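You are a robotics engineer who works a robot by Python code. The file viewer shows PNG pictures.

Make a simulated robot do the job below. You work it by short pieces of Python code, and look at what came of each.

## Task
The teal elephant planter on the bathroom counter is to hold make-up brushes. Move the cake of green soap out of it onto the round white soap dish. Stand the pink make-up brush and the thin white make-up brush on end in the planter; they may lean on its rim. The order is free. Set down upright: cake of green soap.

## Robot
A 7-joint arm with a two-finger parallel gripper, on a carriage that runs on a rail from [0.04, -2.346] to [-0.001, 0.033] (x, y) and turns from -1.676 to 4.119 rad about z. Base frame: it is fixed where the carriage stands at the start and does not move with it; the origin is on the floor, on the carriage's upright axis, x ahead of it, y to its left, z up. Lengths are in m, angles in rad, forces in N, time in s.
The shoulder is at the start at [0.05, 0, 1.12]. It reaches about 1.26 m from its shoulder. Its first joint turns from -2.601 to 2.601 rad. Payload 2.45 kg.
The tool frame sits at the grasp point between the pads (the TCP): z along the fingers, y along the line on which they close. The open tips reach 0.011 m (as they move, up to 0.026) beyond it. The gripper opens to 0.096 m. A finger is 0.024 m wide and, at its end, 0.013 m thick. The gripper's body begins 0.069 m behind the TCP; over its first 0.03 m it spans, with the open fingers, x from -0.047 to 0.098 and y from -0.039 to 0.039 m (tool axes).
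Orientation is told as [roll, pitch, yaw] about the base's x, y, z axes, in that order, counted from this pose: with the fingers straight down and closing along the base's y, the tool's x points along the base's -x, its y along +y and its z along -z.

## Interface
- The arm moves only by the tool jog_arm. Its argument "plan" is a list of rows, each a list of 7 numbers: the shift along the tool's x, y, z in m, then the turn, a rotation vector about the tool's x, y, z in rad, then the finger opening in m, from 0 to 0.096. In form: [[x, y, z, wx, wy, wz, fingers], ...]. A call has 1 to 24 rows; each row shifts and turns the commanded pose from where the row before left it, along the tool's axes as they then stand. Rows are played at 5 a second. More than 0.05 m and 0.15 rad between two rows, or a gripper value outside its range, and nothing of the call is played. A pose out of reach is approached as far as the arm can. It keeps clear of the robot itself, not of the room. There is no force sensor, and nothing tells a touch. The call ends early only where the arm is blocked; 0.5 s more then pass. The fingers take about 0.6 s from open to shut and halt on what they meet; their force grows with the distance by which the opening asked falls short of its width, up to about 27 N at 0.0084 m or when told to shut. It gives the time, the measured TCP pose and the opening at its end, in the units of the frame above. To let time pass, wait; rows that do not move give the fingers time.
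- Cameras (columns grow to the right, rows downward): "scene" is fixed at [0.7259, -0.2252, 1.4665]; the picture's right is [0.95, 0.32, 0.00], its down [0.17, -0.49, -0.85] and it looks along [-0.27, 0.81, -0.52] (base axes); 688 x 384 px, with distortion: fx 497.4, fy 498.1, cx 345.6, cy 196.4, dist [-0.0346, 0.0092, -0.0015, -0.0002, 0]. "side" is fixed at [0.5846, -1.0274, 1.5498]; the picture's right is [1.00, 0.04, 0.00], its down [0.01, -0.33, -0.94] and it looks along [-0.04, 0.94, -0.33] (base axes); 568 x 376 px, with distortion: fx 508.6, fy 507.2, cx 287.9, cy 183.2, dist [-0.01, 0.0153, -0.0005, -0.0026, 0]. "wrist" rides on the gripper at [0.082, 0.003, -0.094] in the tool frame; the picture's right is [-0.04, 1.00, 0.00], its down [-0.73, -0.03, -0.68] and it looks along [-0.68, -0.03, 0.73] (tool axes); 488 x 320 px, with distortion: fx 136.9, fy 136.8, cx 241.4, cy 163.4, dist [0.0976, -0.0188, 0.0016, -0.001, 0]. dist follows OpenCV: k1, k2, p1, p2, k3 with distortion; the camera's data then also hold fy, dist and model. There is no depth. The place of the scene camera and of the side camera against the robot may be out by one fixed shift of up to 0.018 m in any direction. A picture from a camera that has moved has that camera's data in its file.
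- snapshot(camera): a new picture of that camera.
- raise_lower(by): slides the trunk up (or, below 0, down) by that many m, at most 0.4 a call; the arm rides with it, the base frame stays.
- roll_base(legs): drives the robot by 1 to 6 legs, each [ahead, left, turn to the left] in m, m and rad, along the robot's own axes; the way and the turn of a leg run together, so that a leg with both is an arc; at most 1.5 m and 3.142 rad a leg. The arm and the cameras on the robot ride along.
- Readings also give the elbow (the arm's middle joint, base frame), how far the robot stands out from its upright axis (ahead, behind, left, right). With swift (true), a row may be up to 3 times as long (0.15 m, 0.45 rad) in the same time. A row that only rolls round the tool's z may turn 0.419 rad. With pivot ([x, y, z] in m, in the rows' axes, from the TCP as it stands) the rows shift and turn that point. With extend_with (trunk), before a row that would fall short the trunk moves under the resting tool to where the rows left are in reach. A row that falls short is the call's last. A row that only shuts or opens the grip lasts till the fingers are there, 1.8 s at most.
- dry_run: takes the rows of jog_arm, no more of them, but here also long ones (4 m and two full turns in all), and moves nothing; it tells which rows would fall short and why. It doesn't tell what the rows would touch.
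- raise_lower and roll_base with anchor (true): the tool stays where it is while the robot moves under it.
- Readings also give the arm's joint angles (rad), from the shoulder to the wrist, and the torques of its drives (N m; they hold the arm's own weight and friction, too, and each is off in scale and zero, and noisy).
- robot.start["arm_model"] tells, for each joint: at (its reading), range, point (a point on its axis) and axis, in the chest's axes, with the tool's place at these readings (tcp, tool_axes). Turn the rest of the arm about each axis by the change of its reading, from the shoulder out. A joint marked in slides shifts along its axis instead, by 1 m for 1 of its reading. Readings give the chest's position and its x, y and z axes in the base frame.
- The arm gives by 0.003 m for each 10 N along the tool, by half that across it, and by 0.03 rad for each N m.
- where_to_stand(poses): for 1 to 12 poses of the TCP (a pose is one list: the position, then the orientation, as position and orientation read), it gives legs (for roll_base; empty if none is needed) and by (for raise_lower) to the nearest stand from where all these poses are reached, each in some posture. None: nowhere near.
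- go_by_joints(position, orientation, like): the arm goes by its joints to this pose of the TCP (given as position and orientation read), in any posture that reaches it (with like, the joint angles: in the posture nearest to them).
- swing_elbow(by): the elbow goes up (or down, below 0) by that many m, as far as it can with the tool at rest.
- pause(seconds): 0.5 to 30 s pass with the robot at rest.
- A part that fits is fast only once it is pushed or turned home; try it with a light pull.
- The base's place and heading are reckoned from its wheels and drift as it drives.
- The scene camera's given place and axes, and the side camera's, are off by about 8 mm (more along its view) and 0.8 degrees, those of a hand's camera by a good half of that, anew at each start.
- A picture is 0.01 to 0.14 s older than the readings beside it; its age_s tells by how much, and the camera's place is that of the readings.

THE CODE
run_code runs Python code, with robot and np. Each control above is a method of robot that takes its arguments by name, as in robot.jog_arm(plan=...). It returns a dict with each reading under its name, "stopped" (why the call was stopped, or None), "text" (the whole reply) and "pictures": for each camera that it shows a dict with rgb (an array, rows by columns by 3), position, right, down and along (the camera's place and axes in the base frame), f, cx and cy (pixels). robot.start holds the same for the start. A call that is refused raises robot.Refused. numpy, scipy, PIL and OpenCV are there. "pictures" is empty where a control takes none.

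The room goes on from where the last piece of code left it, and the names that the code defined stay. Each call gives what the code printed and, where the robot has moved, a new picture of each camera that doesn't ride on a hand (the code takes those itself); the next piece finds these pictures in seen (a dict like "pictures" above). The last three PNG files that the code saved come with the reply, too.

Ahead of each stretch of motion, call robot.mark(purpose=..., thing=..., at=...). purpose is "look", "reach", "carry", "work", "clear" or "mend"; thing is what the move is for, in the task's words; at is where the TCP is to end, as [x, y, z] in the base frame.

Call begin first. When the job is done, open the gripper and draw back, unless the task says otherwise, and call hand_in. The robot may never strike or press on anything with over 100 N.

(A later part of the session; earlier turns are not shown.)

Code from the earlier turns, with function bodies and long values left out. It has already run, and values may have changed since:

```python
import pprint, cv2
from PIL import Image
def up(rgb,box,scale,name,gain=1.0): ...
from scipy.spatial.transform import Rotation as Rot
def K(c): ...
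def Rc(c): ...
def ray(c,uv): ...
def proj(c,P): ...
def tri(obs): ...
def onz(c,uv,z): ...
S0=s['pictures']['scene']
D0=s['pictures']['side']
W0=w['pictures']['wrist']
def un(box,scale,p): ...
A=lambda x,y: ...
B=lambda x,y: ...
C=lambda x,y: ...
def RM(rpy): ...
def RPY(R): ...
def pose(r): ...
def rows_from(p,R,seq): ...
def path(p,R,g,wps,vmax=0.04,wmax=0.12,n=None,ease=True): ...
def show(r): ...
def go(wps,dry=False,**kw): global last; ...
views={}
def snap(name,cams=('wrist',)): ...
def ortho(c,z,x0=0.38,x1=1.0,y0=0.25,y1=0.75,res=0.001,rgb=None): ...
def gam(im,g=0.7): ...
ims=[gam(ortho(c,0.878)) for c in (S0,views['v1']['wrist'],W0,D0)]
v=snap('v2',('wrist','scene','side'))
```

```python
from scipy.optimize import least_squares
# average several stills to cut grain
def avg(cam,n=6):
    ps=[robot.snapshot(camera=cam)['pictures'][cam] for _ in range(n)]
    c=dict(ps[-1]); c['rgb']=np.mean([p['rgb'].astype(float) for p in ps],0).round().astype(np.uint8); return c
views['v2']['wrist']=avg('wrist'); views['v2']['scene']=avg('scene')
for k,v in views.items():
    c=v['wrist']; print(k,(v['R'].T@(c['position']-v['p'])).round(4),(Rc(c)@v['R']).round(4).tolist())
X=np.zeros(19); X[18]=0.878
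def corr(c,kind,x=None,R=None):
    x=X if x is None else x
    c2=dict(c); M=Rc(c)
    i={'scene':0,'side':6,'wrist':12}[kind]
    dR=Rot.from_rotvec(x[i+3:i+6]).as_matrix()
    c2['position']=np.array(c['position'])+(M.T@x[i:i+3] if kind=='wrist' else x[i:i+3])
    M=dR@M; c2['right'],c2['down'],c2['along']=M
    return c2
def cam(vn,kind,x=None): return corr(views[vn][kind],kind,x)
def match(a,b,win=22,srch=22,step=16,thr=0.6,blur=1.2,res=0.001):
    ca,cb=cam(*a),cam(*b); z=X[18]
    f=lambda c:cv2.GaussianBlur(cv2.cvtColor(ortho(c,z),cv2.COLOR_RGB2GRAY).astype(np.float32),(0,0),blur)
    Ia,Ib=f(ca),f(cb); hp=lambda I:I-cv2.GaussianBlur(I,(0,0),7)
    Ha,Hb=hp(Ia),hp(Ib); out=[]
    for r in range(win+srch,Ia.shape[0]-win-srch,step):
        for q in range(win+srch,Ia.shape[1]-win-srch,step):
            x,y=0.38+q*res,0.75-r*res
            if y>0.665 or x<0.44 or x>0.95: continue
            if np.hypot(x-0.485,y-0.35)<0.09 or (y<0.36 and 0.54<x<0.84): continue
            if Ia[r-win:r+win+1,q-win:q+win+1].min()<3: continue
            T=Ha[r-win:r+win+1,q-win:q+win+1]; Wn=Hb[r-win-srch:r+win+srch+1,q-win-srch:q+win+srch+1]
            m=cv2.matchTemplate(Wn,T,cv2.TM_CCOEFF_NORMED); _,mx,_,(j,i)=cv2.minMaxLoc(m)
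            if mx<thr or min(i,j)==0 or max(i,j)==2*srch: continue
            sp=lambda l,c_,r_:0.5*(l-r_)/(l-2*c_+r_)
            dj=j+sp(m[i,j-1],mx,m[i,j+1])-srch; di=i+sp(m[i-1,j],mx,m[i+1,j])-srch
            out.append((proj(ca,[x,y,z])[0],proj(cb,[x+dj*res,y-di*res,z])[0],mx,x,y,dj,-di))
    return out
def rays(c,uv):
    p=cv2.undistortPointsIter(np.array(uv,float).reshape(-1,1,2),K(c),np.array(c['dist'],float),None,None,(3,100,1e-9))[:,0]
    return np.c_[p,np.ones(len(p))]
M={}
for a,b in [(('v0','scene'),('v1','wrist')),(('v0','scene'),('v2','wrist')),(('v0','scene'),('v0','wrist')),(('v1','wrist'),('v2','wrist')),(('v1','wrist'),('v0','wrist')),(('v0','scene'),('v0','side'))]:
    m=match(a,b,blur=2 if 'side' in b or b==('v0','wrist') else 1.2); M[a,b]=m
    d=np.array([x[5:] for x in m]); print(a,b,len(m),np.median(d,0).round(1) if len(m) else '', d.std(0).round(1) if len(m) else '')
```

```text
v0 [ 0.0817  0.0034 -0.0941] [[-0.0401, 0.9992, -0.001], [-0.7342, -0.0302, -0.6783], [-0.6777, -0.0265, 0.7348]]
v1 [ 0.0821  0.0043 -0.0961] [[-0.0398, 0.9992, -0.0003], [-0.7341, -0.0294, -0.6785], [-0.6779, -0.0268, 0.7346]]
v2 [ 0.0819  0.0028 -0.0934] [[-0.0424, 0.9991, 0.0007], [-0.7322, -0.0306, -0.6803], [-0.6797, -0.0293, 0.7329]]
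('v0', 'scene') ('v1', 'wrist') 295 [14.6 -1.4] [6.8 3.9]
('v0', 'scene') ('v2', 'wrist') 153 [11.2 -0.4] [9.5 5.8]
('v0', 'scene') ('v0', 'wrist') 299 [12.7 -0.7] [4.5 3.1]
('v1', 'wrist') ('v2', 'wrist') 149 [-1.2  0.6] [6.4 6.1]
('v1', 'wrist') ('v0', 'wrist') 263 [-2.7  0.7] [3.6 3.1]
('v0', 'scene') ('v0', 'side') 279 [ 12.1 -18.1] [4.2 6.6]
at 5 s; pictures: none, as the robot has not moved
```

```python
TC=np.array([0.082,0.003,-0.094]); RCT=np.array([[-0.0405,0.9992,-0.0003],[-0.7337,-0.030,-0.6788],[-0.6783,-0.0273,0.7343]])
U,_,Vt=np.linalg.svd(RCT); RCT=U@Vt
def prep(v):
    # fuse the two noisy readings of the camera pose
    c=v['wrist']
    if 'fused' in c: return
    Rt2=Rc(c).T@RCT; p2=np.array(c['position'])-Rt2@TC
    Rm=Rot.from_matrix([Rt2,v['R']]).mean().as_matrix(); pm=(p2+v['p'])/2
    v['p'],v['R']=pm,Rm
    c['position']=pm+Rm@TC; c['right'],c['down'],c['along']=RCT@Rm.T; c['fused']=True
for v in views.values(): prep(v)
DV={}
def cam(vn,kind,x=None,dv=None):
    c=corr(views[vn][kind],kind,x)
    d=(DV if dv is None else dv).get(vn)
    if kind=='wrist' and d is not None:
        dR=Rot.from_rotvec(d[3:]).as_matrix(); p=views[vn]['p']
        c['position']=p+dR@(c['position']-p)+d[:3]; c['right'],c['down'],c['along']=Rc(c)@dR.T
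    return c
extra=[]   # extra residual functions
def fit(verbose=True):
    global X,DV
    data=[(a,b,rays(views[a[0]][a[1]],[x[0] for x in m]),rays(views[b[0]][b[1]],[x[1] for x in m])) for (a,b),m in M.items() if len(m)>3]
    vn=sorted({k[0] for ab in M for k in ab if k[1]=='wrist'})
    def hit(c,r,z):
        d=r@Rc(c); return c['position'][:2]+d[:,:2]*((z-c['position'][2])/d[:,2])[:,None]
    def res(y,parts=False):
        x=y[:19]; dv={n:y[19+6*i:25+6*i] for i,n in enumerate(vn)}; out=[]
        for a,b,ra,rb in data:
            e=(hit(cam(*a,x,dv),ra,x[18])-hit(cam(*b,x,dv),rb,x[18]))/(0.0015 if 'side' in b else 0.0007)
            n=np.linalg.norm(e,axis=1,keepdims=True)+1e-9
            out.append(e if parts else (e/n*np.sqrt(np.log1p(n**2))).ravel()*0.7)
        if parts: return out
        out+=[x[:3]/0.012,x[3:6]/0.012,x[6:9]/0.012,x[9:12]/0.012,(x[:3]-x[6:9])/0.01,x[12:15]/0.003,x[15:18]/0.006]
        for n in vn: out+=[dv[n][:3]/0.0006,dv[n][3:]/0.002]
        for f in extra: out.append(f(x,dv))
        return np.concatenate(out)
    y0=np.r_[X,np.concatenate([DV.get(n,np.zeros(6)) for n in vn])]
    r=least_squares(res,y0,x_scale=0.01)
    X=r.x[:19]; DV={n:r.x[19+6*i:25+6*i] for i,n in enumerate(vn)}
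    if verbose:
        sd=np.sqrt(np.diag(np.linalg.inv(r.jac.T@r.jac)))
        print('X',X.round(4)); print('sd',sd[:19].round(4)); print({k:v.round(4).tolist() for k,v in DV.items()})
        for (a,b,_,_),e in zip(data,res(r.x,True)): n=np.linalg.norm(e,axis=1); print(a,b,len(n),np.median(n).round(2),(n<2).mean().round(2))
fit()
for a,b in list(M):
    M[a,b]=match(a,b,win=14,srch=7,step=14,thr=0.65,blur=2 if 'side' in b or b==('v0','wrist') else 1.0)
fit()
```

```text
X [-1.900e-03  9.300e-03 -5.700e-03  3.900e-03 -1.740e-02 -2.500e-03
  2.800e-03  1.390e-02  2.500e-03  1.000e-04  0.000e+00  3.600e-03
 -3.000e-04 -5.000e-04 -6.000e-04  3.800e-03 -4.200e-03 -4.200e-03
  8.788e-01]
sd [0.0016 0.0014 0.0031 0.0007 0.0028 0.0017 0.0046 0.004  0.004  0.0013
 0.0034 0.0014 0.0025 0.0026 0.0026 0.0013 0.0025 0.0025 0.0031]
{'v0': [0.0001, -0.0002, -0.0001, 0.0005, -0.0004, -0.0003], 'v1': [-0.0003, 0.0006, 0.0, 0.0009, -0.0005, 0.0006], 'v2': [0.0002, -0.0004, 0.0001, -0.0007, 0.0006, -0.0003]}
('v0', 'scene') ('v1', 'wrist') 295 0.19 0.93
('v0', 'scene') ('v2', 'wrist') 153 0.2 0.76
('v0', 'scene') ('v0', 'wrist') 299 0.54 0.89
('v1', 'wrist') ('v2', 'wrist') 149 0.31 0.77
('v1', 'wrist') ('v0', 'wrist') 263 0.61 0.9
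('v0', 'scene') ('v0', 'side') 279 0.43 0.83
X [-2.00e-03  9.30e-03 -5.30e-03  4.20e-03 -1.71e-02 -2.60e-03 -1.00e-04
  1.35e-02 -1.00e-04 -1.50e-03 -1.60e-03  4.10e-03 -1.10e-03 -4.00e-04
 -7.00e-04  3.80e-03 -4.80e-03 -4.20e-03  8.79e-01]
sd [0.0015 0.0013 0.0031 0.0006 0.0027 0.0016 0.0038 0.0037 0.0035 0.0008
 0.0031 0.0011 0.0025 0.0026 0.0026 0.0013 0.0024 0.0025 0.0031]
{'v0': [0.0001, -0.0003, -0.0001, 0.0004, -0.0002, -0.0003], 'v1': [-0.0003, 0.0006, 0.0, 0.0009, -0.0006, 0.0004], 'v2': [0.0002, -0.0004, 0.0001, -0.0006, 0.0004, -0.0001]}
('v0', 'scene') ('v1', 'wrist') 369 0.18 0.97
('v0', 'scene') ('v2', 'wrist') 173 0.16 0.96
('v0', 'scene') ('v0', 'wrist') 400 0.71 0.88
('v1', 'wrist') ('v2', 'wrist') 177 0.21 0.99
('v1', 'wrist') ('v0', 'wrist') 387 0.81 0.86
('v0', 'scene') ('v0', 'side') 444 0.5 0.9
at 5 s; pictures: none, as the robot has not moved
```

```python
v=views['v2']
up(v['wrist']['rgb'],(165,125,315,215),8,'a.png',0.7)
up(v['scene']['rgb'],(490,160,570,240),13,'b.png',0.6)
up(v['wrist']['rgb'],(195,60,285,165),10,'c.png',0.5)
Wc=cam('v2','wrist');Sc=cam('v2','scene')
W2=lambda x,y:(Wc,un((140,0),5.5,(x,y)))
S2=lambda x,y:(Sc,un((420,100),5,(x,y)))
tool=lambda v,P:(v['R'].T@(P-v['p'])).round(4)
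for k,o in {'R near':[W2(712,765),S2(583,535)],'R far':[W2(700,848),S2(635,567)],'R hinge':[W2(865,938),S2(612,400)]}.items():
    P,e=tri(o); print(k,P,e,tool(v,P))
for k,o in {'soap top':[W2(547,645),S2(490,748)],'tail':[W2(538,880),S2(655,888)],'head top':[W2(560,250),S2(362,548)]}.items(): print(k,tri(o))
```

```text
R near [0.8158 0.5273 1.0259] [0.0005, 0.0005] [0.0043 0.0279 0.0245]
R far [0.8313 0.5134 1.025 ] [0.0011, 0.0011] [-0.0165  0.0281  0.0254]
R hinge [0.8181 0.5384 1.0732] [0.0028, 0.0028] [ 0.0101  0.0375 -0.0229]
soap top (array([0.8   , 0.4991, 0.9558]), [0.0003, 0.0003])
tail (array([0.8521, 0.4402, 0.9572]), [0.0012, 0.0012])
head top (array([0.7487, 0.5549, 0.9906]), [0.0006, 0.0006])
at 5 s; pictures: a.png, b.png, c.png
```

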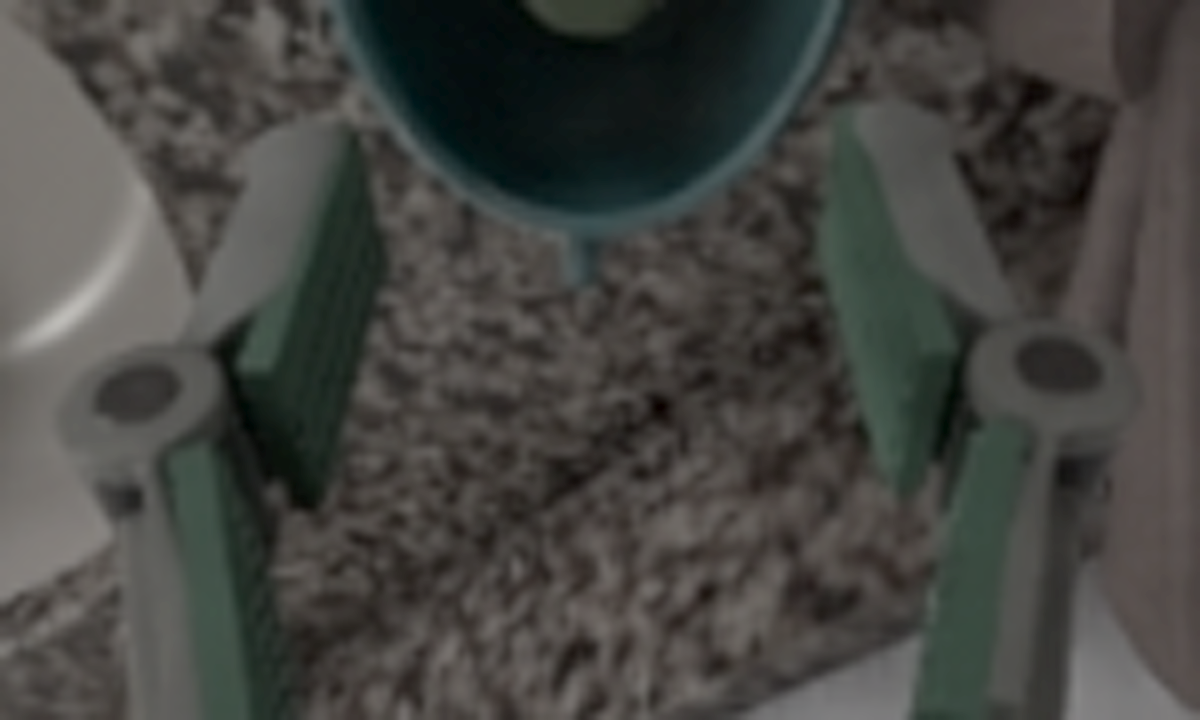

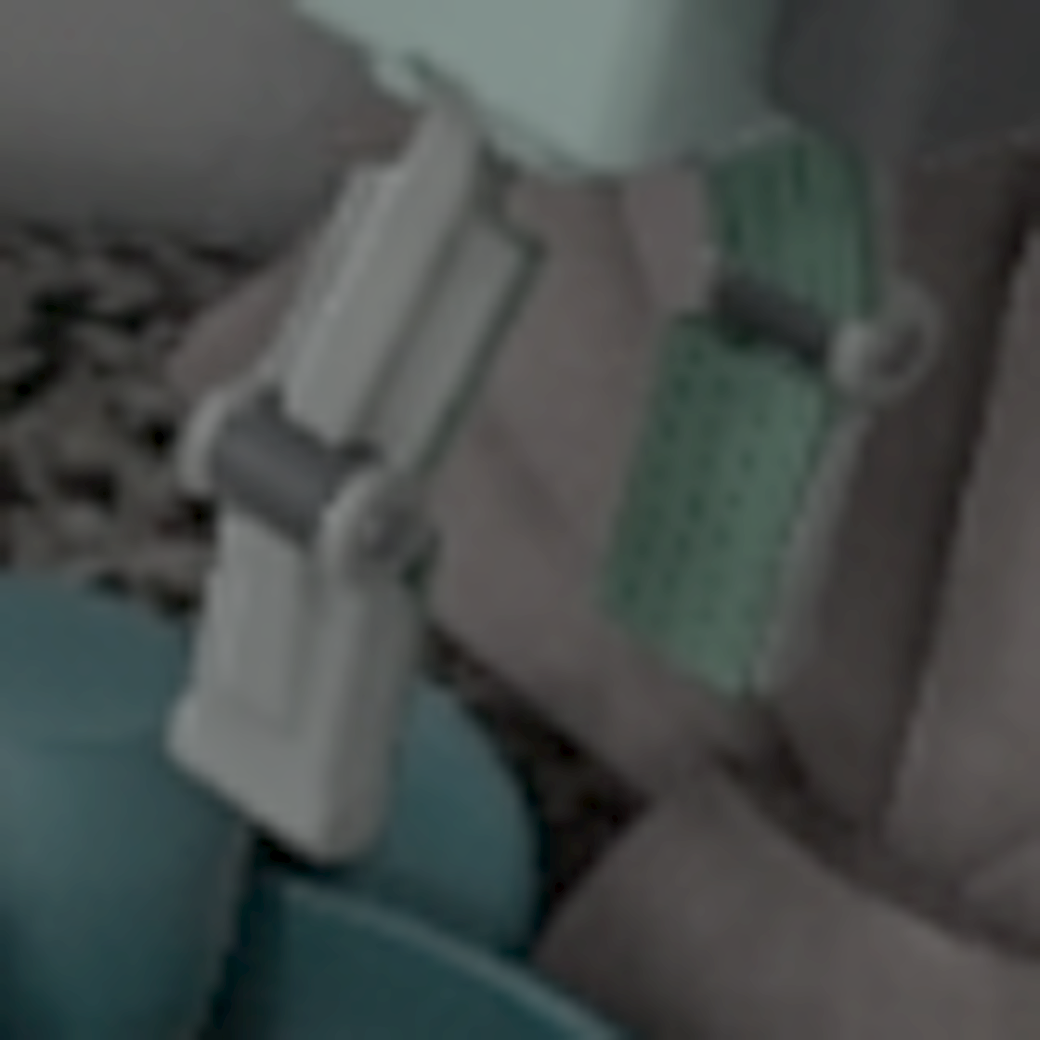

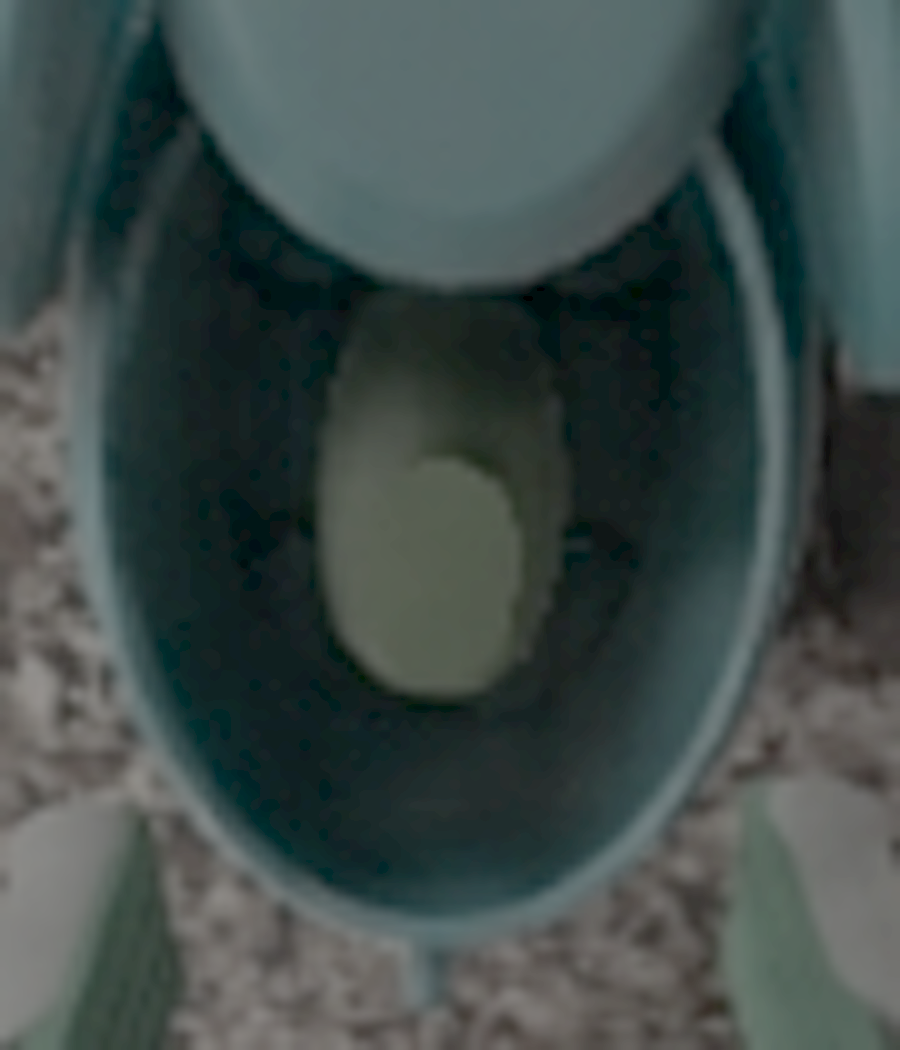

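```python
a=cv2.resize(views['v0']['scene']['rgb'][70:150,190:265],None,fx=8,fy=8,interpolation=cv2.INTER_CUBIC)
b=cv2.resize(views['v1']['scene']['rgb'][120:200,385:460],None,fx=8,fy=8,interpolation=cv2.INTER_CUBIC)
Image.fromarray(gam(np.hstack([a,b]),0.6)).save('a.png')
a=cv2.resize(views['v0']['wrist']['rgb'][130:220,130:350],None,fx=6,fy=6,interpolation=cv2.INTER_CUBIC)
b=cv2.resize(views['v1']['wrist']['rgb'][130:220,130:350],None,fx=6,fy=6,interpolation=cv2.INTER_CUBIC)
Image.fromarray(gam(np.vstack([a,b]),0.7)).save('b.png')
```

```text
at 5 s; pictures: a.png, b.png
```

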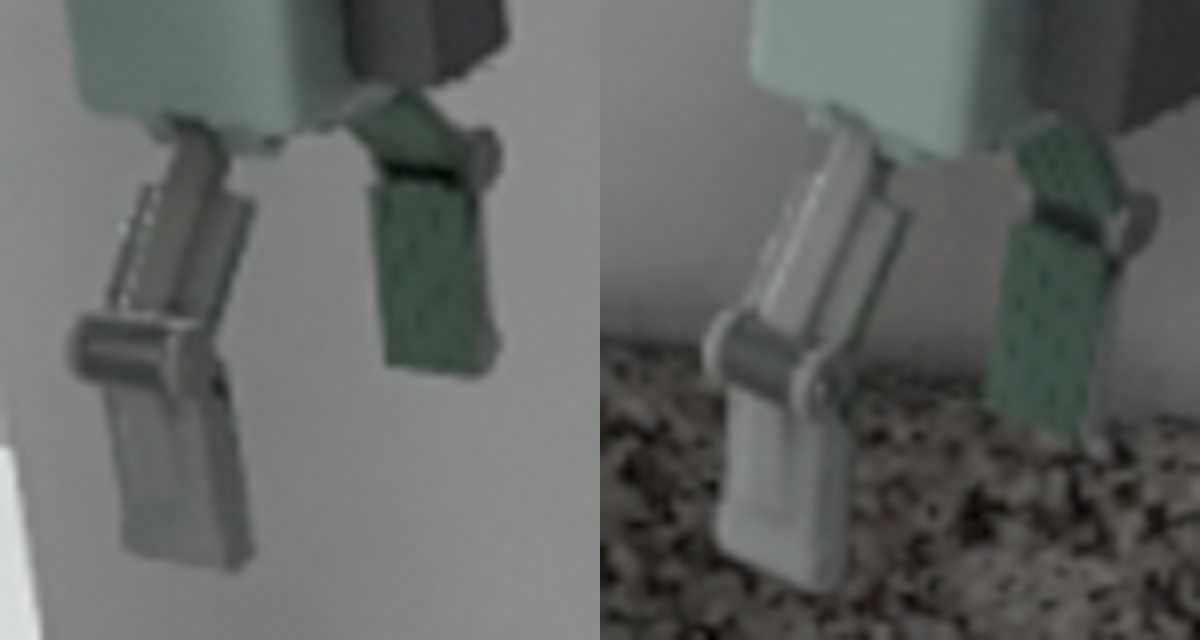

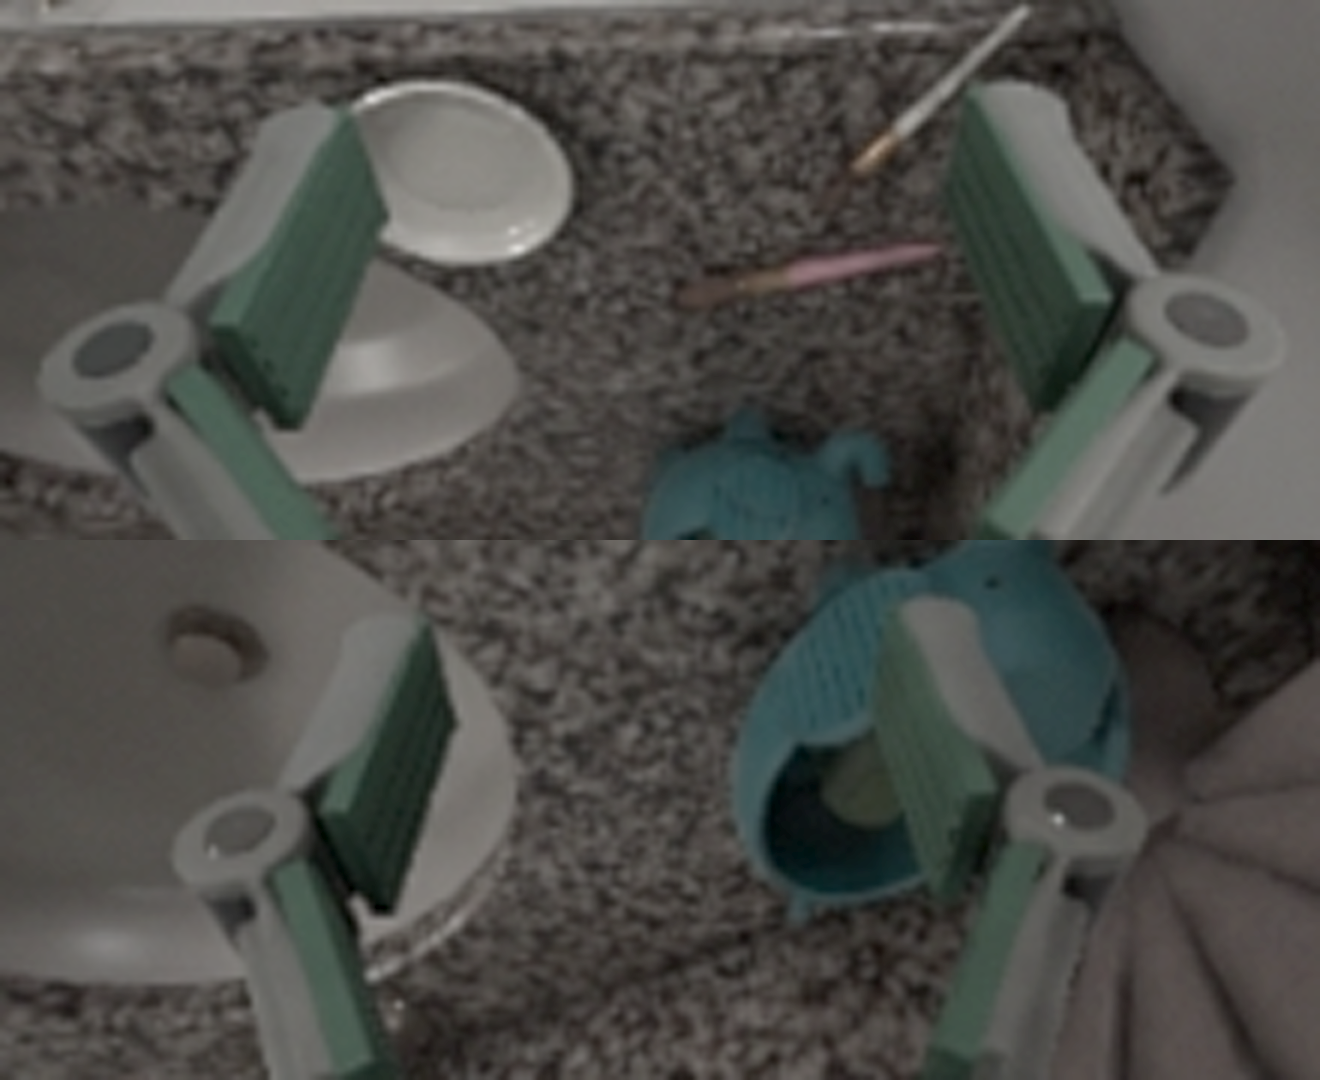

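```python
FO=[]
def addf(vn,kind,box,sc,d,off=(0,0)):
    for (part,sy,sx),p in d.items(): FO.append((vn,kind,part,sy,sx,un(box,sc,(p[0]-off[0],p[1]-off[1]))))
addf('v0','wrist',(130,130),6,{('h',-1,1):(112,345),('h',1,1):(1207,320),('tip',-1,1):(355,115),('tip',-1,-1):(388,218),('top',-1,1):(241,328),('top',-1,-1):(297,428),('tip',1,1):(970,92),('tip',1,-1):(942,190),('top',1,1):(1086,303),('top',1,-1):(1037,410)})
addf('v1','wrist',(130,130),6,{('h',-1,1):(240,288),('h',1,1):(1078,264),('tip',-1,1):(428,85),('tip',-1,-1):(457,183),('top',-1,1):(350,272),('top',-1,-1):(390,372),('tip',1,1):(893,65),('tip',1,-1):(872,160),('top',1,1):(967,256),('top',1,-1):(942,355)})
addf('v2','wrist',(165,125),8,{('h',-1,1):(137,393),('h',1,1):(1058,363),('tip',-1,1):(360,135),('tip',-1,-1):(387,265),('top',-1,1):(270,372),('top',-1,-1):(320,508),('tip',1,1):(833,115),('tip',1,-1):(817,238),('top',1,1):(925,358),('top',1,-1):(898,497)})
addf('v0','scene',(190,70),8,{('top',1,1):(372,186),('top',1,-1):(466,192),('tip',1,1):(386,364),('tip',1,-1):(479,376),('h',-1,-1):(195,362),('h',1,-1):(487,158)})
addf('v1','scene',(385,120),8,{('top',1,1):(412,228),('top',1,-1):(505,252),('tip',1,1):(386,408),('tip',1,-1):(478,442),('h',-1,-1):(225,388),('h',1,-1):(540,222)})
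addf('v2','scene',(490,160),13,{('top',1,1):(672,322),('top',1,-1):(822,385),('tip',1,1):(597,600),('tip',1,-1):(740,700),('h',-1,-1):(380,530),('h',1,-1):(893,338)})
FP=np.array([0.011,0.038,0.015,0.01,0.046,0.0,0.0]); ZT={}
def vpose(vn,dv=None):
    d=(DV if dv is None else dv).get(vn,np.zeros(6)); v=views[vn]
    return v['p']+d[:3],Rot.from_rotvec(d[3:]).as_matrix()@v['R']
def fres(x,dv,fp,zt):
    out=[]; cc={}
    for vn,kind,part,sy,sx,uv in FO:
        if (vn,kind) not in cc: cc[vn,kind]=(cam(vn,kind,x,dv),vpose(vn,dv))
        c,(p,R)=cc[vn,kind]; g=views[vn]['g']/2+fp[5]; z=zt[vn]
        q={'tip':[sx*fp[0],sy*(g+fp[6]),z],'top':[sx*fp[0],sy*g,z-fp[1]],'h':[sx*fp[2],sy*(g+fp[3]),z-fp[4]]}[part]
        out.append((proj(c,p+R@np.array(q))[0]-uv)/0.6)
    return np.concatenate(out)
def fit(verbose=True):
    global X,DV,FP,ZT
    data=[(a,b,rays(views[a[0]][a[1]],[x[0] for x in m]),rays(views[b[0]][b[1]],[x[1] for x in m])) for (a,b),m in M.items() if len(m)>3]
    vn=sorted({k[0] for ab in M for k in ab if k[1]=='wrist'}|{f[0] for f in FO}); fv=sorted({f[0] for f in FO}); n0=19+6*len(vn)
    def hit(c,r,z):
        d=r@Rc(c); return c['position'][:2]+d[:,:2]*((z-c['position'][2])/d[:,2])[:,None]
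    def res(y,parts=False):
        x=y[:19]; dv={n:y[19+6*i:25+6*i] for i,n in enumerate(vn)}; out=[]
        fp=y[n0:n0+7]; zt=dict(zip(fv,y[n0+7:]))
        for a,b,ra,rb in data:
            e=(hit(cam(*a,x,dv),ra,x[18])-hit(cam(*b,x,dv),rb,x[18]))/(0.0015 if 'side' in b or b==('v0','wrist') else 0.0007)
            n=np.linalg.norm(e,axis=1,keepdims=True)+1e-9
            out.append(e if parts else (e/n*np.sqrt(np.log1p(n**2))).ravel()*0.7)
        if parts: return out,fres(x,dv,fp,zt)
        out+=[x[:3]/0.012,x[3:6]/0.012,x[6:9]/0.012,x[9:12]/0.012,(x[:3]-x[6:9])/0.01,x[12:15]/0.003,x[15:18]/0.006]
        for n in vn: out+=[dv[n][:3]/0.0006,dv[n][3:]/0.002]
        out+=[fres(x,dv,fp,zt),[fp[5]/0.001,fp[6]/0.001,(zt['v0']-0.011)/0.001]]
        return np.concatenate(out)
    y0=np.r_[X,np.concatenate([DV.get(n,np.zeros(6)) for n in vn]),FP,[ZT.get(n,0.02) for n in fv]]
    r=least_squares(res,y0,x_scale=0.01)
    X=r.x[:19]; DV={n:r.x[19+6*i:25+6*i] for i,n in enumerate(vn)}; FP=r.x[n0:n0+7]; ZT=dict(zip(fv,r.x[n0+7:]))
    if verbose:
        sd=np.sqrt(np.diag(np.linalg.inv(r.jac.T@r.jac)))
        print('X',X.round(4).tolist()); print('sd',sd[:19].round(4).tolist()); print({k:v.round(4).tolist() for k,v in DV.items()}); print(FP.round(4),{k:round(v,4) for k,v in ZT.items()})
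        es,fr=res(r.x,True)
        for (a,b,_,_),e in zip(data,es): n=np.linalg.norm(e,axis=1); print(a,b,len(n),np.median(n).round(2),(n<2).mean().round(2))
        print('finger rms px',(0.6*np.sqrt((fr**2).mean())).round(2),(0.6*np.abs(fr).max()).round(2))
fit()
Wc=cam('v2','wrist');Sc=cam('v2','scene')
for k,o in {'soap top':[W2(547,645),S2(490,748)],'tail':[W2(538,880),S2(655,888)],'head top':[W2(560,250),S2(362,548)]}.items(): print(k,tri(o))
```

```text
X [-0.0017, 0.0098, -0.0014, 0.0046, -0.0132, -0.0002, 0.0026, 0.0083, 0.0043, -0.0013, 0.0024, 0.0057, 0.0007, -0.0039, -0.0059, 0.0039, -0.0082, -0.0014, 0.8788]
sd [0.0014, 0.0013, 0.0013, 0.0006, 0.0015, 0.0008, 0.0034, 0.0027, 0.0021, 0.0008, 0.002, 0.0007, 0.0002, 0.0007, 0.0008, 0.0012, 0.0016, 0.0013, 0.0011]
{'v0': [0.0003, 0.0001, -0.0003, -0.0002, -0.001, -0.0001], 'v1': [-0.0002, 0.0004, 0.0001, 0.0004, -0.0006, 0.0008], 'v2': [-0.0001, -0.0005, 0.0002, -0.0009, 0.0003, 0.0004]}
[ 0.0108  0.0429  0.0121  0.0117  0.0461  0.0023 -0.0015] {'v0': np.float64(0.0112), 'v1': np.float64(0.0197), 'v2': np.float64(0.0232)}
('v0', 'scene') ('v1', 'wrist') 369 0.18 0.97
('v0', 'scene') ('v2', 'wrist') 173 0.18 0.96
('v0', 'scene') ('v0', 'wrist') 400 0.33 0.96
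('v1', 'wrist') ('v2', 'wrist') 177 0.21 0.99
('v1', 'wrist') ('v0', 'wrist') 387 0.39 0.95
('v0', 'scene') ('v0', 'side') 444 0.5 0.9
finger rms px 0.46 1.02
soap top (array([0.7975, 0.5043, 0.9561]), [0.0003, 0.0003])
tail (array([0.8502, 0.4453, 0.9575]), [0.0011, 0.0011])
head top (array([0.7457, 0.5603, 0.9911]), [0.0007, 0.0007])
at 5 s; pictures: none, as the robot has not moved
```

```python
rimW=[un((195,60),10,p) for p in [(92,420),(103,580),(152,720),(232,840),(330,912),(430,930),(540,902),(640,820),(720,700),(765,560),(772,420),(760,280),(715,160),(185,130),(125,260)]]
rimS=[un((450,190),8,p) for p in [(490,305),(560,322),(650,360),(740,425),(800,510),(808,570),(780,628),(720,650),(620,637),(520,602),(420,552),(330,478)]]
def efit(obs,y0):
    def res(y):
        out=[]
        for c,uvs in obs:
            for uv in uvs:
                o,d=ray(c,uv); P=o+d*(y[2]-o[2])/d[2]; q=P[:2]-y[:2]; cs,sn=np.cos(y[5]),np.sin(y[5])
                a,b=q[0]*cs+q[1]*sn,-q[0]*sn+q[1]*cs
                out.append((np.hypot(a/y[3],b/y[4])-1)*(y[3]+y[4])/2)
        return np.array(out)
    r=least_squares(res,y0,x_scale=0.01); print(r.x.round(4),np.abs(r.fun).max().round(4)); return r.x
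rim=efit([(Wc,rimW),(Sc,rimS)],[0.8,0.5,0.96,0.06,0.04,-0.8])
O=rim[:2].copy(); th=rim[5]; eu=np.array([np.cos(th),np.sin(th),0]); ev=np.array([-np.sin(th),np.cos(th),0]); ez=np.array([0,0,1.])
PL=lambda u,v,z:np.r_[O,0]+u*eu+v*ev+z*ez
toPL=lambda P:np.array([(P-np.r_[O,0])@eu,(P-np.r_[O,0])@ev,P[2]]).round(4)
print('soap top',toPL(np.array([0.7975,0.5043,0.9561])),'head',toPL(np.array([0.7457,0.5603,0.9911])))
for z in (0.95,0.94,0.93,0.92):
    print(z,[toPL(onz(Wc,un((195,60),10,p),z))[:2].tolist() for p in [(318,510),(572,500),(440,700),(440,290)]])
print('top',[toPL(onz(Wc,un((195,60),10,p),0.956))[:2].tolist() for p in [(370,570),(522,570),(440,690),(440,455)]])
for z in (0.99,0.98,0.97): print('head rear',z,toPL(onz(Wc,un((195,60),10,(450,290)),z)))
print('ear L',toPL(tri([W2(305,505),S2(308,690)])[0]),'ear R',toPL(tri([W2(790,540),S2(555,630)])[0]))
up(views['v2']['scene']['rgb'],(490,225,560,280),16,'a.png',0.45)
```

```text
[ 0.795   0.5049  0.9611  0.0637  0.0457 -0.8291] 0.0024
soap top [0.0021 0.0014 0.9561] head [-0.0742  0.0011  0.9911]
0.95 [[-0.0036, -0.0171], [-0.0068, 0.0189], [0.0252, 0.0013], [-0.0321, -0.0007]]
0.94 [[0.0005, -0.018], [-0.0029, 0.0199], [0.0309, 0.0014], [-0.0294, -0.0007]]
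0.93 [[0.0046, -0.0188], [0.0011, 0.0208], [0.0364, 0.0015], [-0.0267, -0.0008]]
0.92 [[0.0088, -0.0196], [0.005, 0.0219], [0.042, 0.0016], [-0.0241, -0.0007]]
top [[0.002, -0.0095], [0.0009, 0.0122], [0.0202, 0.0012], [-0.0143, -0.0001]]
head rear 0.99 [-4.28e-02  2.00e-04  9.90e-01]
head rear 0.98 [-4.02e-02  3.00e-04  9.80e-01]
head rear 0.97 [-3.75e-02  4.00e-04  9.70e-01]
ear L [-0.0322 -0.0501  0.9727] ear R [-0.0292  0.054   0.9692]
at 5 s; pictures: a.png
```

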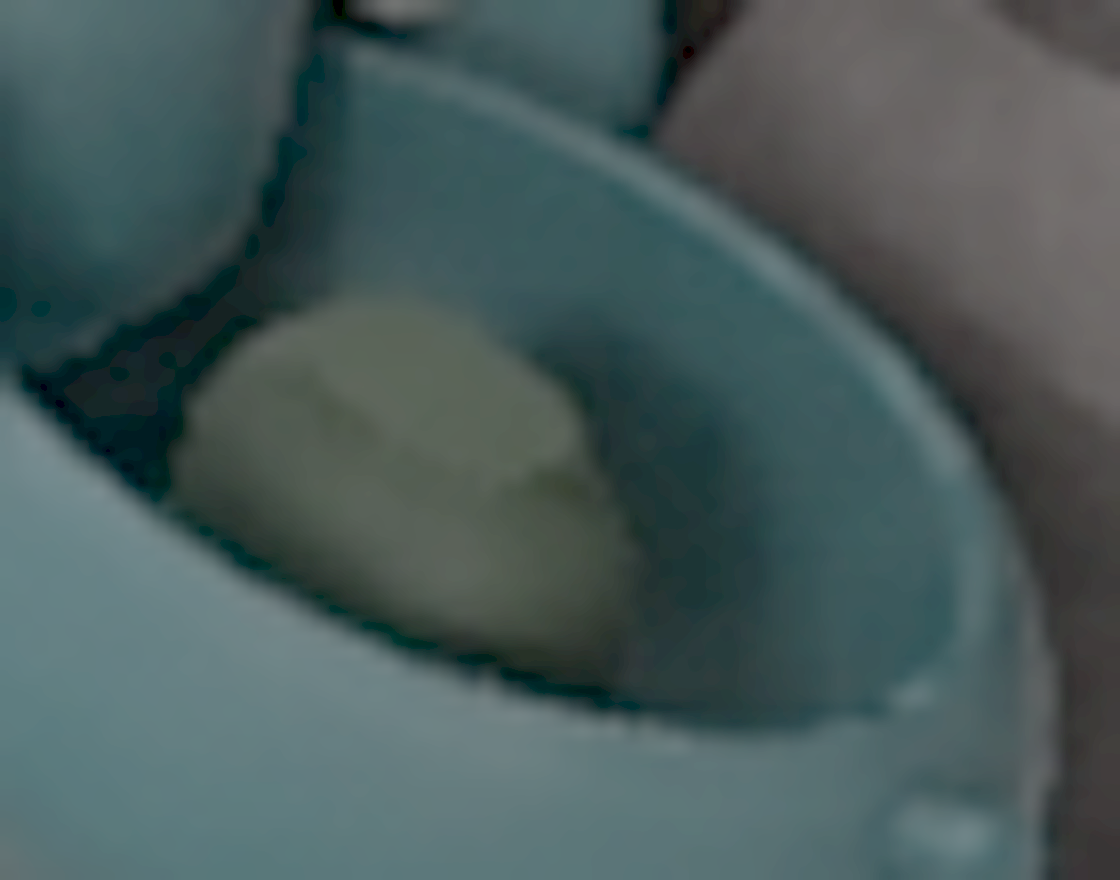

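```python
silS=[un((490,225),16,p) for p in [(172,490),(172,450),(190,395),(240,340),(600,470),(622,515),(637,570),(630,620),(615,670)]]
silW=[un((195,60),10,p) for p in [(372,305),(338,360),(320,450),(318,530),(332,620),(365,670),(530,660),(560,590),(572,500),(565,410),(535,320)]]
def soapres(y):
    c=PL(y[0],y[1],y[2]); a=th+y[6]; Rm=np.array([[np.cos(a),np.sin(a),0],[-np.sin(a),np.cos(a),0],[0,0,1]]); Dm=np.diag(1/y[3:6])@Rm; out=[]
    for cc,uvs in [(Sc,silS),(Wc,silW)]:
        for uv in uvs:
            o,d=ray(cc,uv); o2=Dm@(o-c); d2=Dm@d; d2/=np.linalg.norm(d2)
            out.append((np.linalg.norm(o2-(o2@d2)*d2)-1)*0.022)
    return np.array(out)
r=least_squares(soapres,[0,0,0.938,0.028,0.019,0.02,0],x_scale=0.01); print(r.x.round(4),np.abs(r.fun).max()); soap=r.x
# dish
up(S0['rgb'],(270,255,362,330),12,'a.png',1.0)
up(views['v1']['wrist']['rgb'],(30,0,170,110),8,'b.png',1.0)
```

```text
[ 1.200e-03  8.000e-04  9.271e-01  2.840e-02  2.000e-02  4.580e-02
 -3.720e-02] 0.0016260093342482357
at 5 s; pictures: a.png, b.png
```

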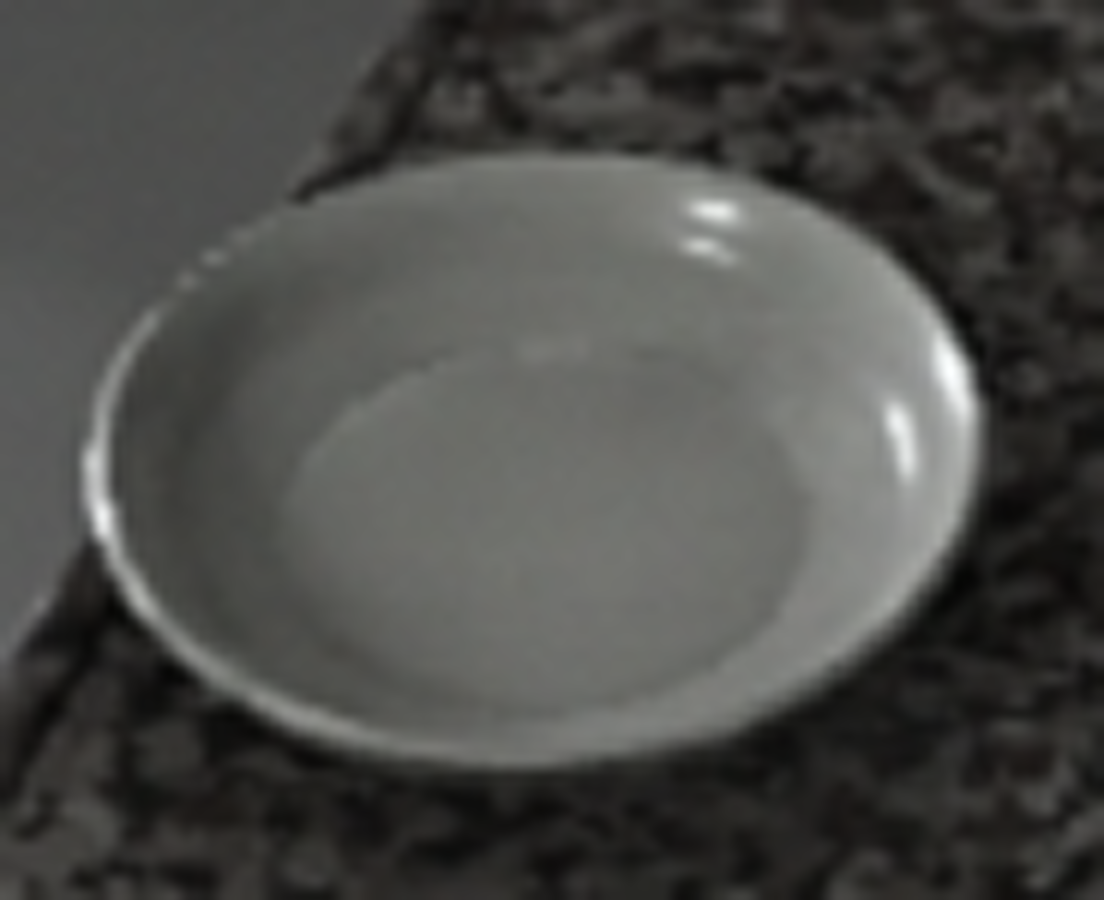

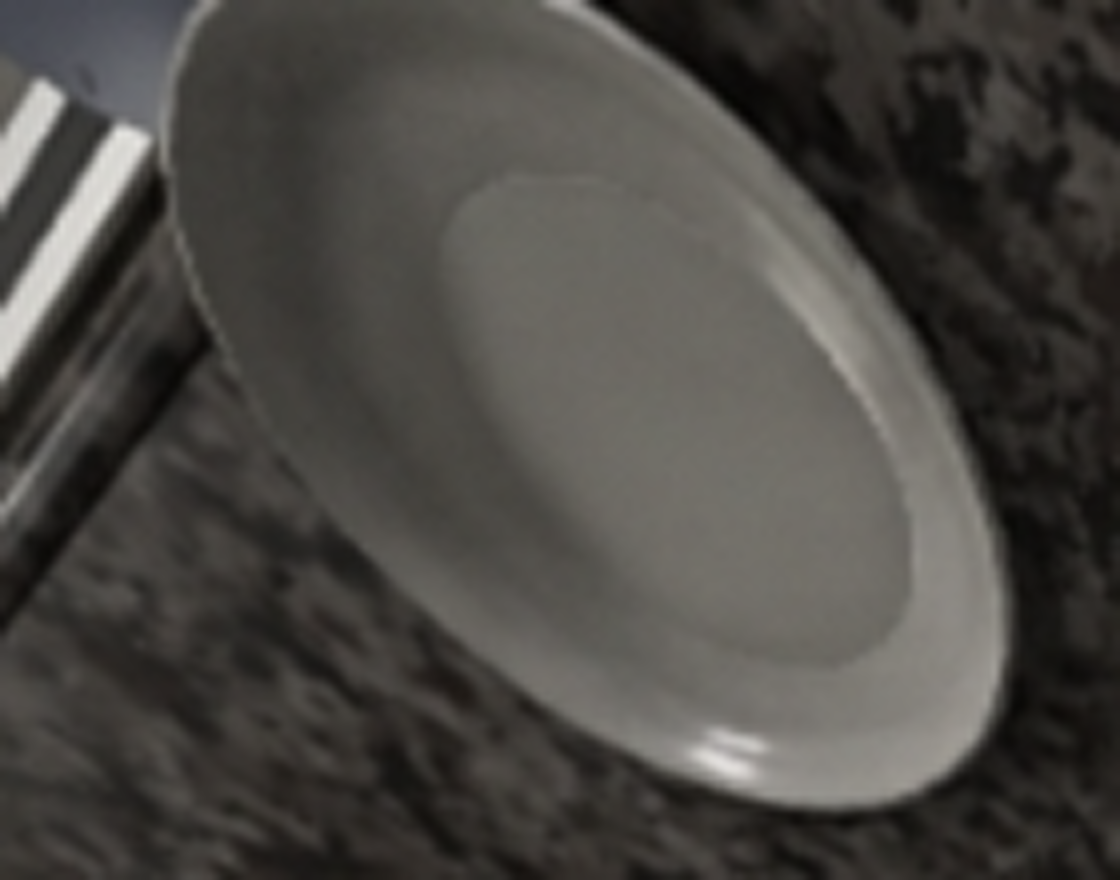

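```python
W1c=cam('v1','wrist')
dish_floor=efit([(Sc,[un((270,255),12,p) for p in [(288,500),(350,408),(460,360),(640,352),(760,420),(808,510),(760,630),(640,703),(520,720),(380,670),(300,590)]]),(W1c,[un((30,0),8,p) for p in [(440,250),(490,185),(570,175),(700,225),(830,360),(900,480),(912,570),(860,655),(790,665),(660,620),(540,500),(460,360)]])],[0.485,0.35,0.885,0.036,0.035,0])
dish_rim=efit([(Sc,[un((270,255),12,p) for p in [(88,480),(150,315),(300,205),(550,155),(760,178),(900,275),(978,420),(935,570),(760,715),(520,768),(300,725),(140,610)]]),(W1c,[un((30,0),8,p) for p in [(162,140),(200,310),(330,520),(520,695),(700,788),(850,808),(970,755),(1010,620),(940,390),(800,195),(600,10)]])],[0.485,0.35,0.9,0.06,0.061,0])
robot.mark(purpose='reach',thing='cake of green soap',at=PL(0.002,0.001,0.948).round(4).tolist())
Rs=RM([0,0,th-0.01])
go([(PL(0.002,0.001,0.992),Rs,0.05)],n=5)
v=snap('v3',('wrist','scene','side')); prep(v)
up(v['wrist']['rgb'],(160,60,330,220),6.5,'a.png',0.55)
up(v['scene']['rgb'],(460,170,580,310),8,'b.png',0.6)
```

```text
[0.4883 0.3586 0.8848 0.0362 0.0374 0.655 ] 0.0012
[0.4876 0.3576 0.9012 0.0609 0.0621 0.1894] 0.0014
{'stopped': None, 'time': 6.8, 'position': [0.7978, 0.5036, 0.9926], 'orientation': [-0.002, 0.0, -0.841], 'finger_gap': 0.0494, 'joint angles': [-0.593, 1.669, 0.223, 0.223, -0.002, -1.672, 1.435], 'joint torques': [-0.15, 30.87, 5.18, 3.29, 0.05, 0.15, -0.37], 'chest position': [0.0011, -0.0003, 1.1205]}
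err [ 0.0007 -0.0005  0.0006] [-0.0013  0.0015 -0.0019]
at 7 s; pictures: scene, side, a.png, b.png
```

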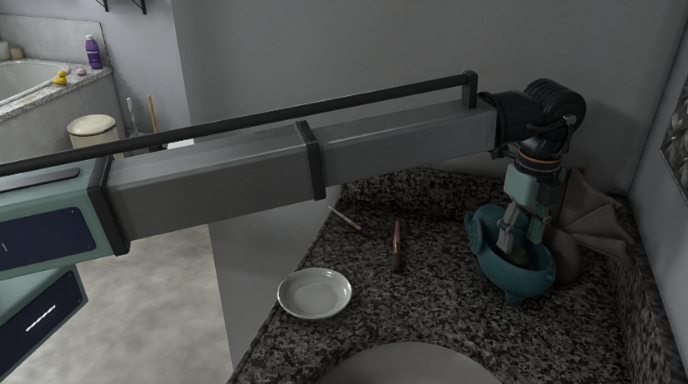

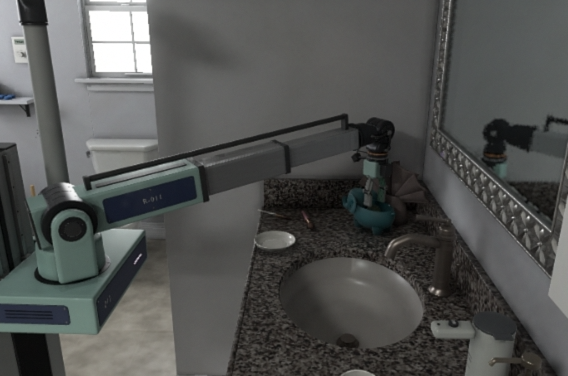

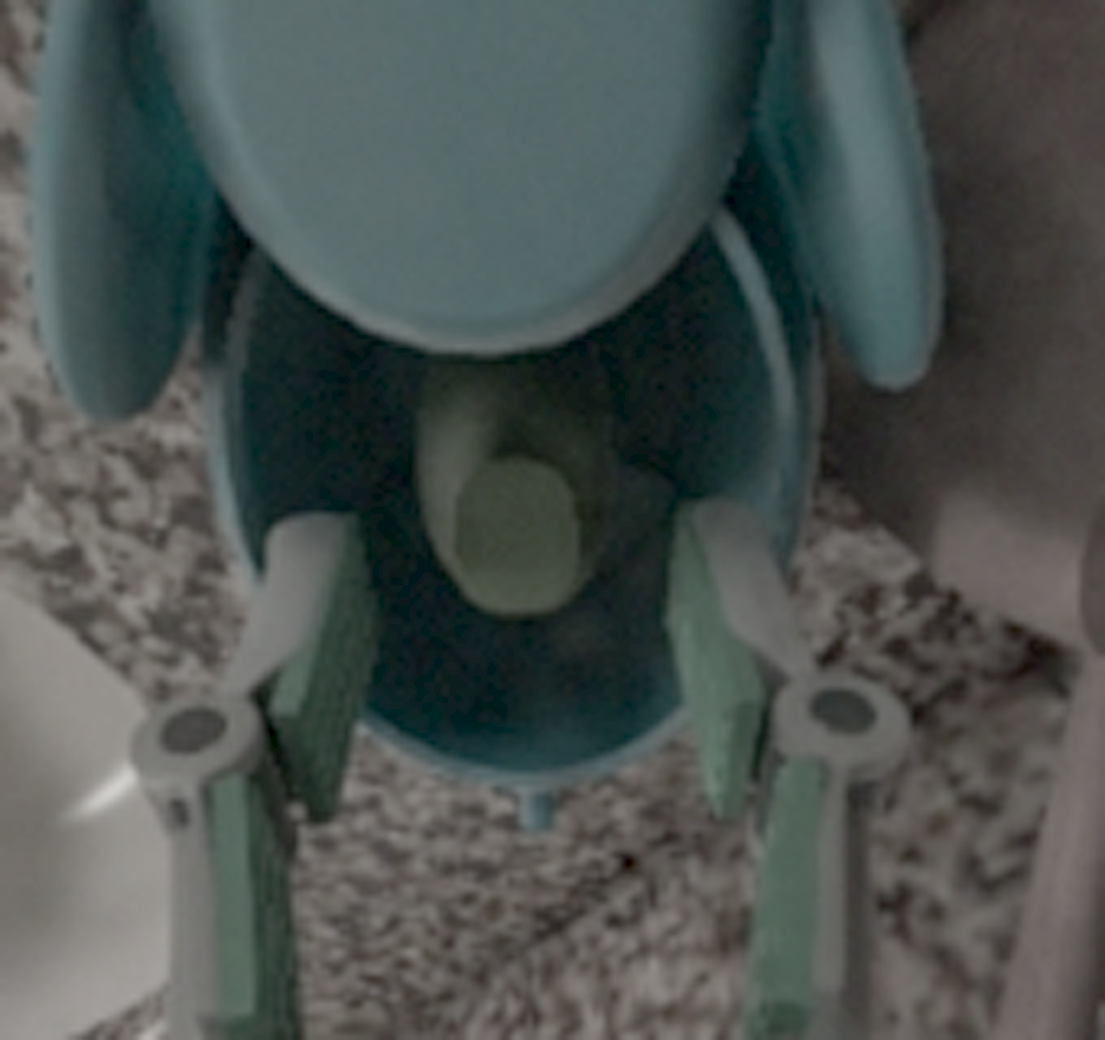

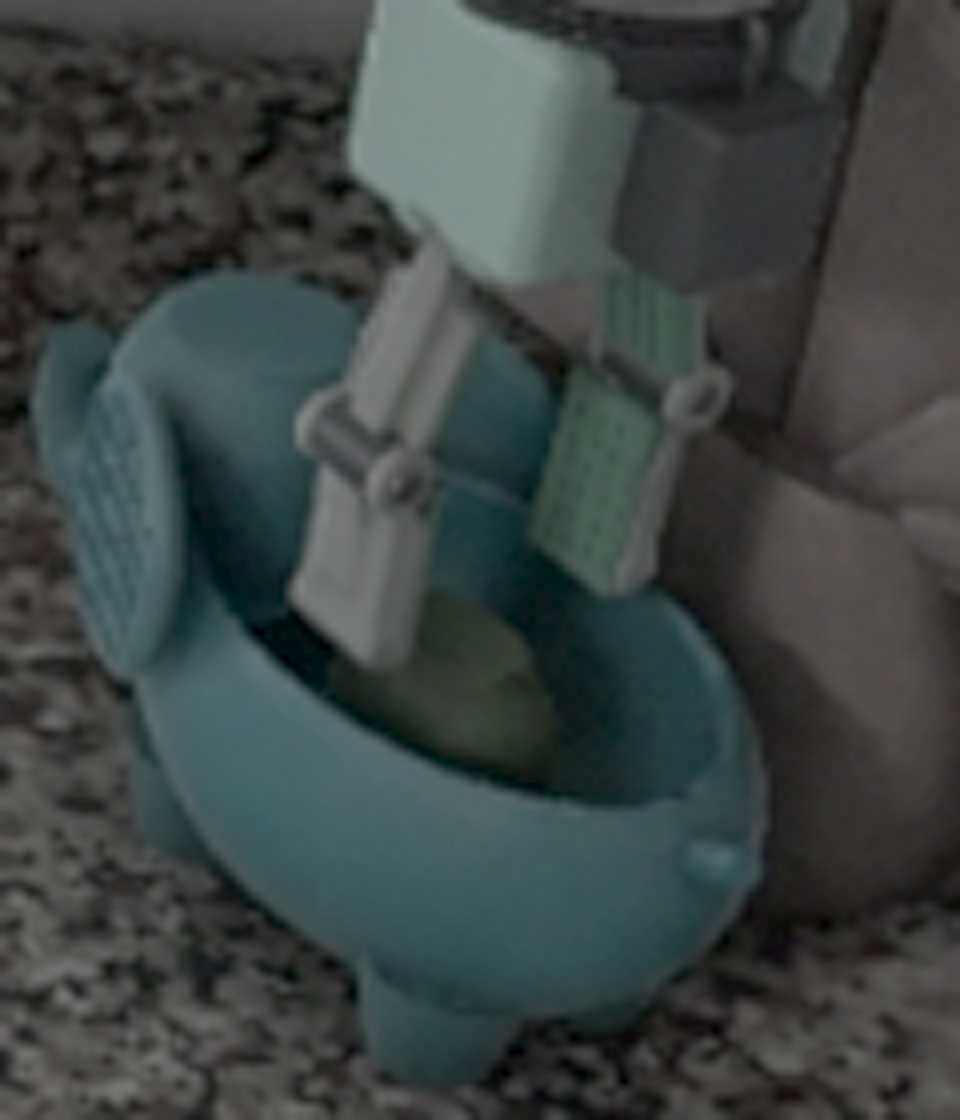

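```python
_path=path
def path(p,R,g,wps,gstep=True,**kw):
    seq=_path(p,R,g,wps,**kw)
    if gstep is True: return [(q,Q,wps[-1][2]) for q,Q,_ in seq]
    if gstep is False: return seq
    return [(q,Q,g if i<gstep else wps[-1][2]) for i,(q,Q,_) in enumerate(seq)]
go([(PL(0.002,0.001,0.950),Rs,0.046)],n=5)
v=snap('v4',('wrist','scene')); prep(v)
up(v['wrist']['rgb'],(160,80,330,230),6.5,'a.png',0.55)
up(v['scene']['rgb'],(460,170,580,310),8,'b.png',0.6)
```

```text
{'stopped': None, 'time': 8.3, 'position': [0.7974, 0.5033, 0.9475], 'orientation': [-0.002, 0.0, -0.841], 'finger_gap': 0.0459, 'joint angles': [-0.592, 1.62, 0.222, 0.222, -0.002, -1.623, 1.433], 'joint torques': [-0.35, 29.98, 3.34, 1.48, 0.12, 0.18, -0.32], 'chest position': [0.0011, -0.0003, 1.1205]}
err [ 0.0003 -0.0008 -0.0025] [-0.0013  0.0015 -0.0019]
at 8 s; pictures: scene, side, a.png, b.png
```

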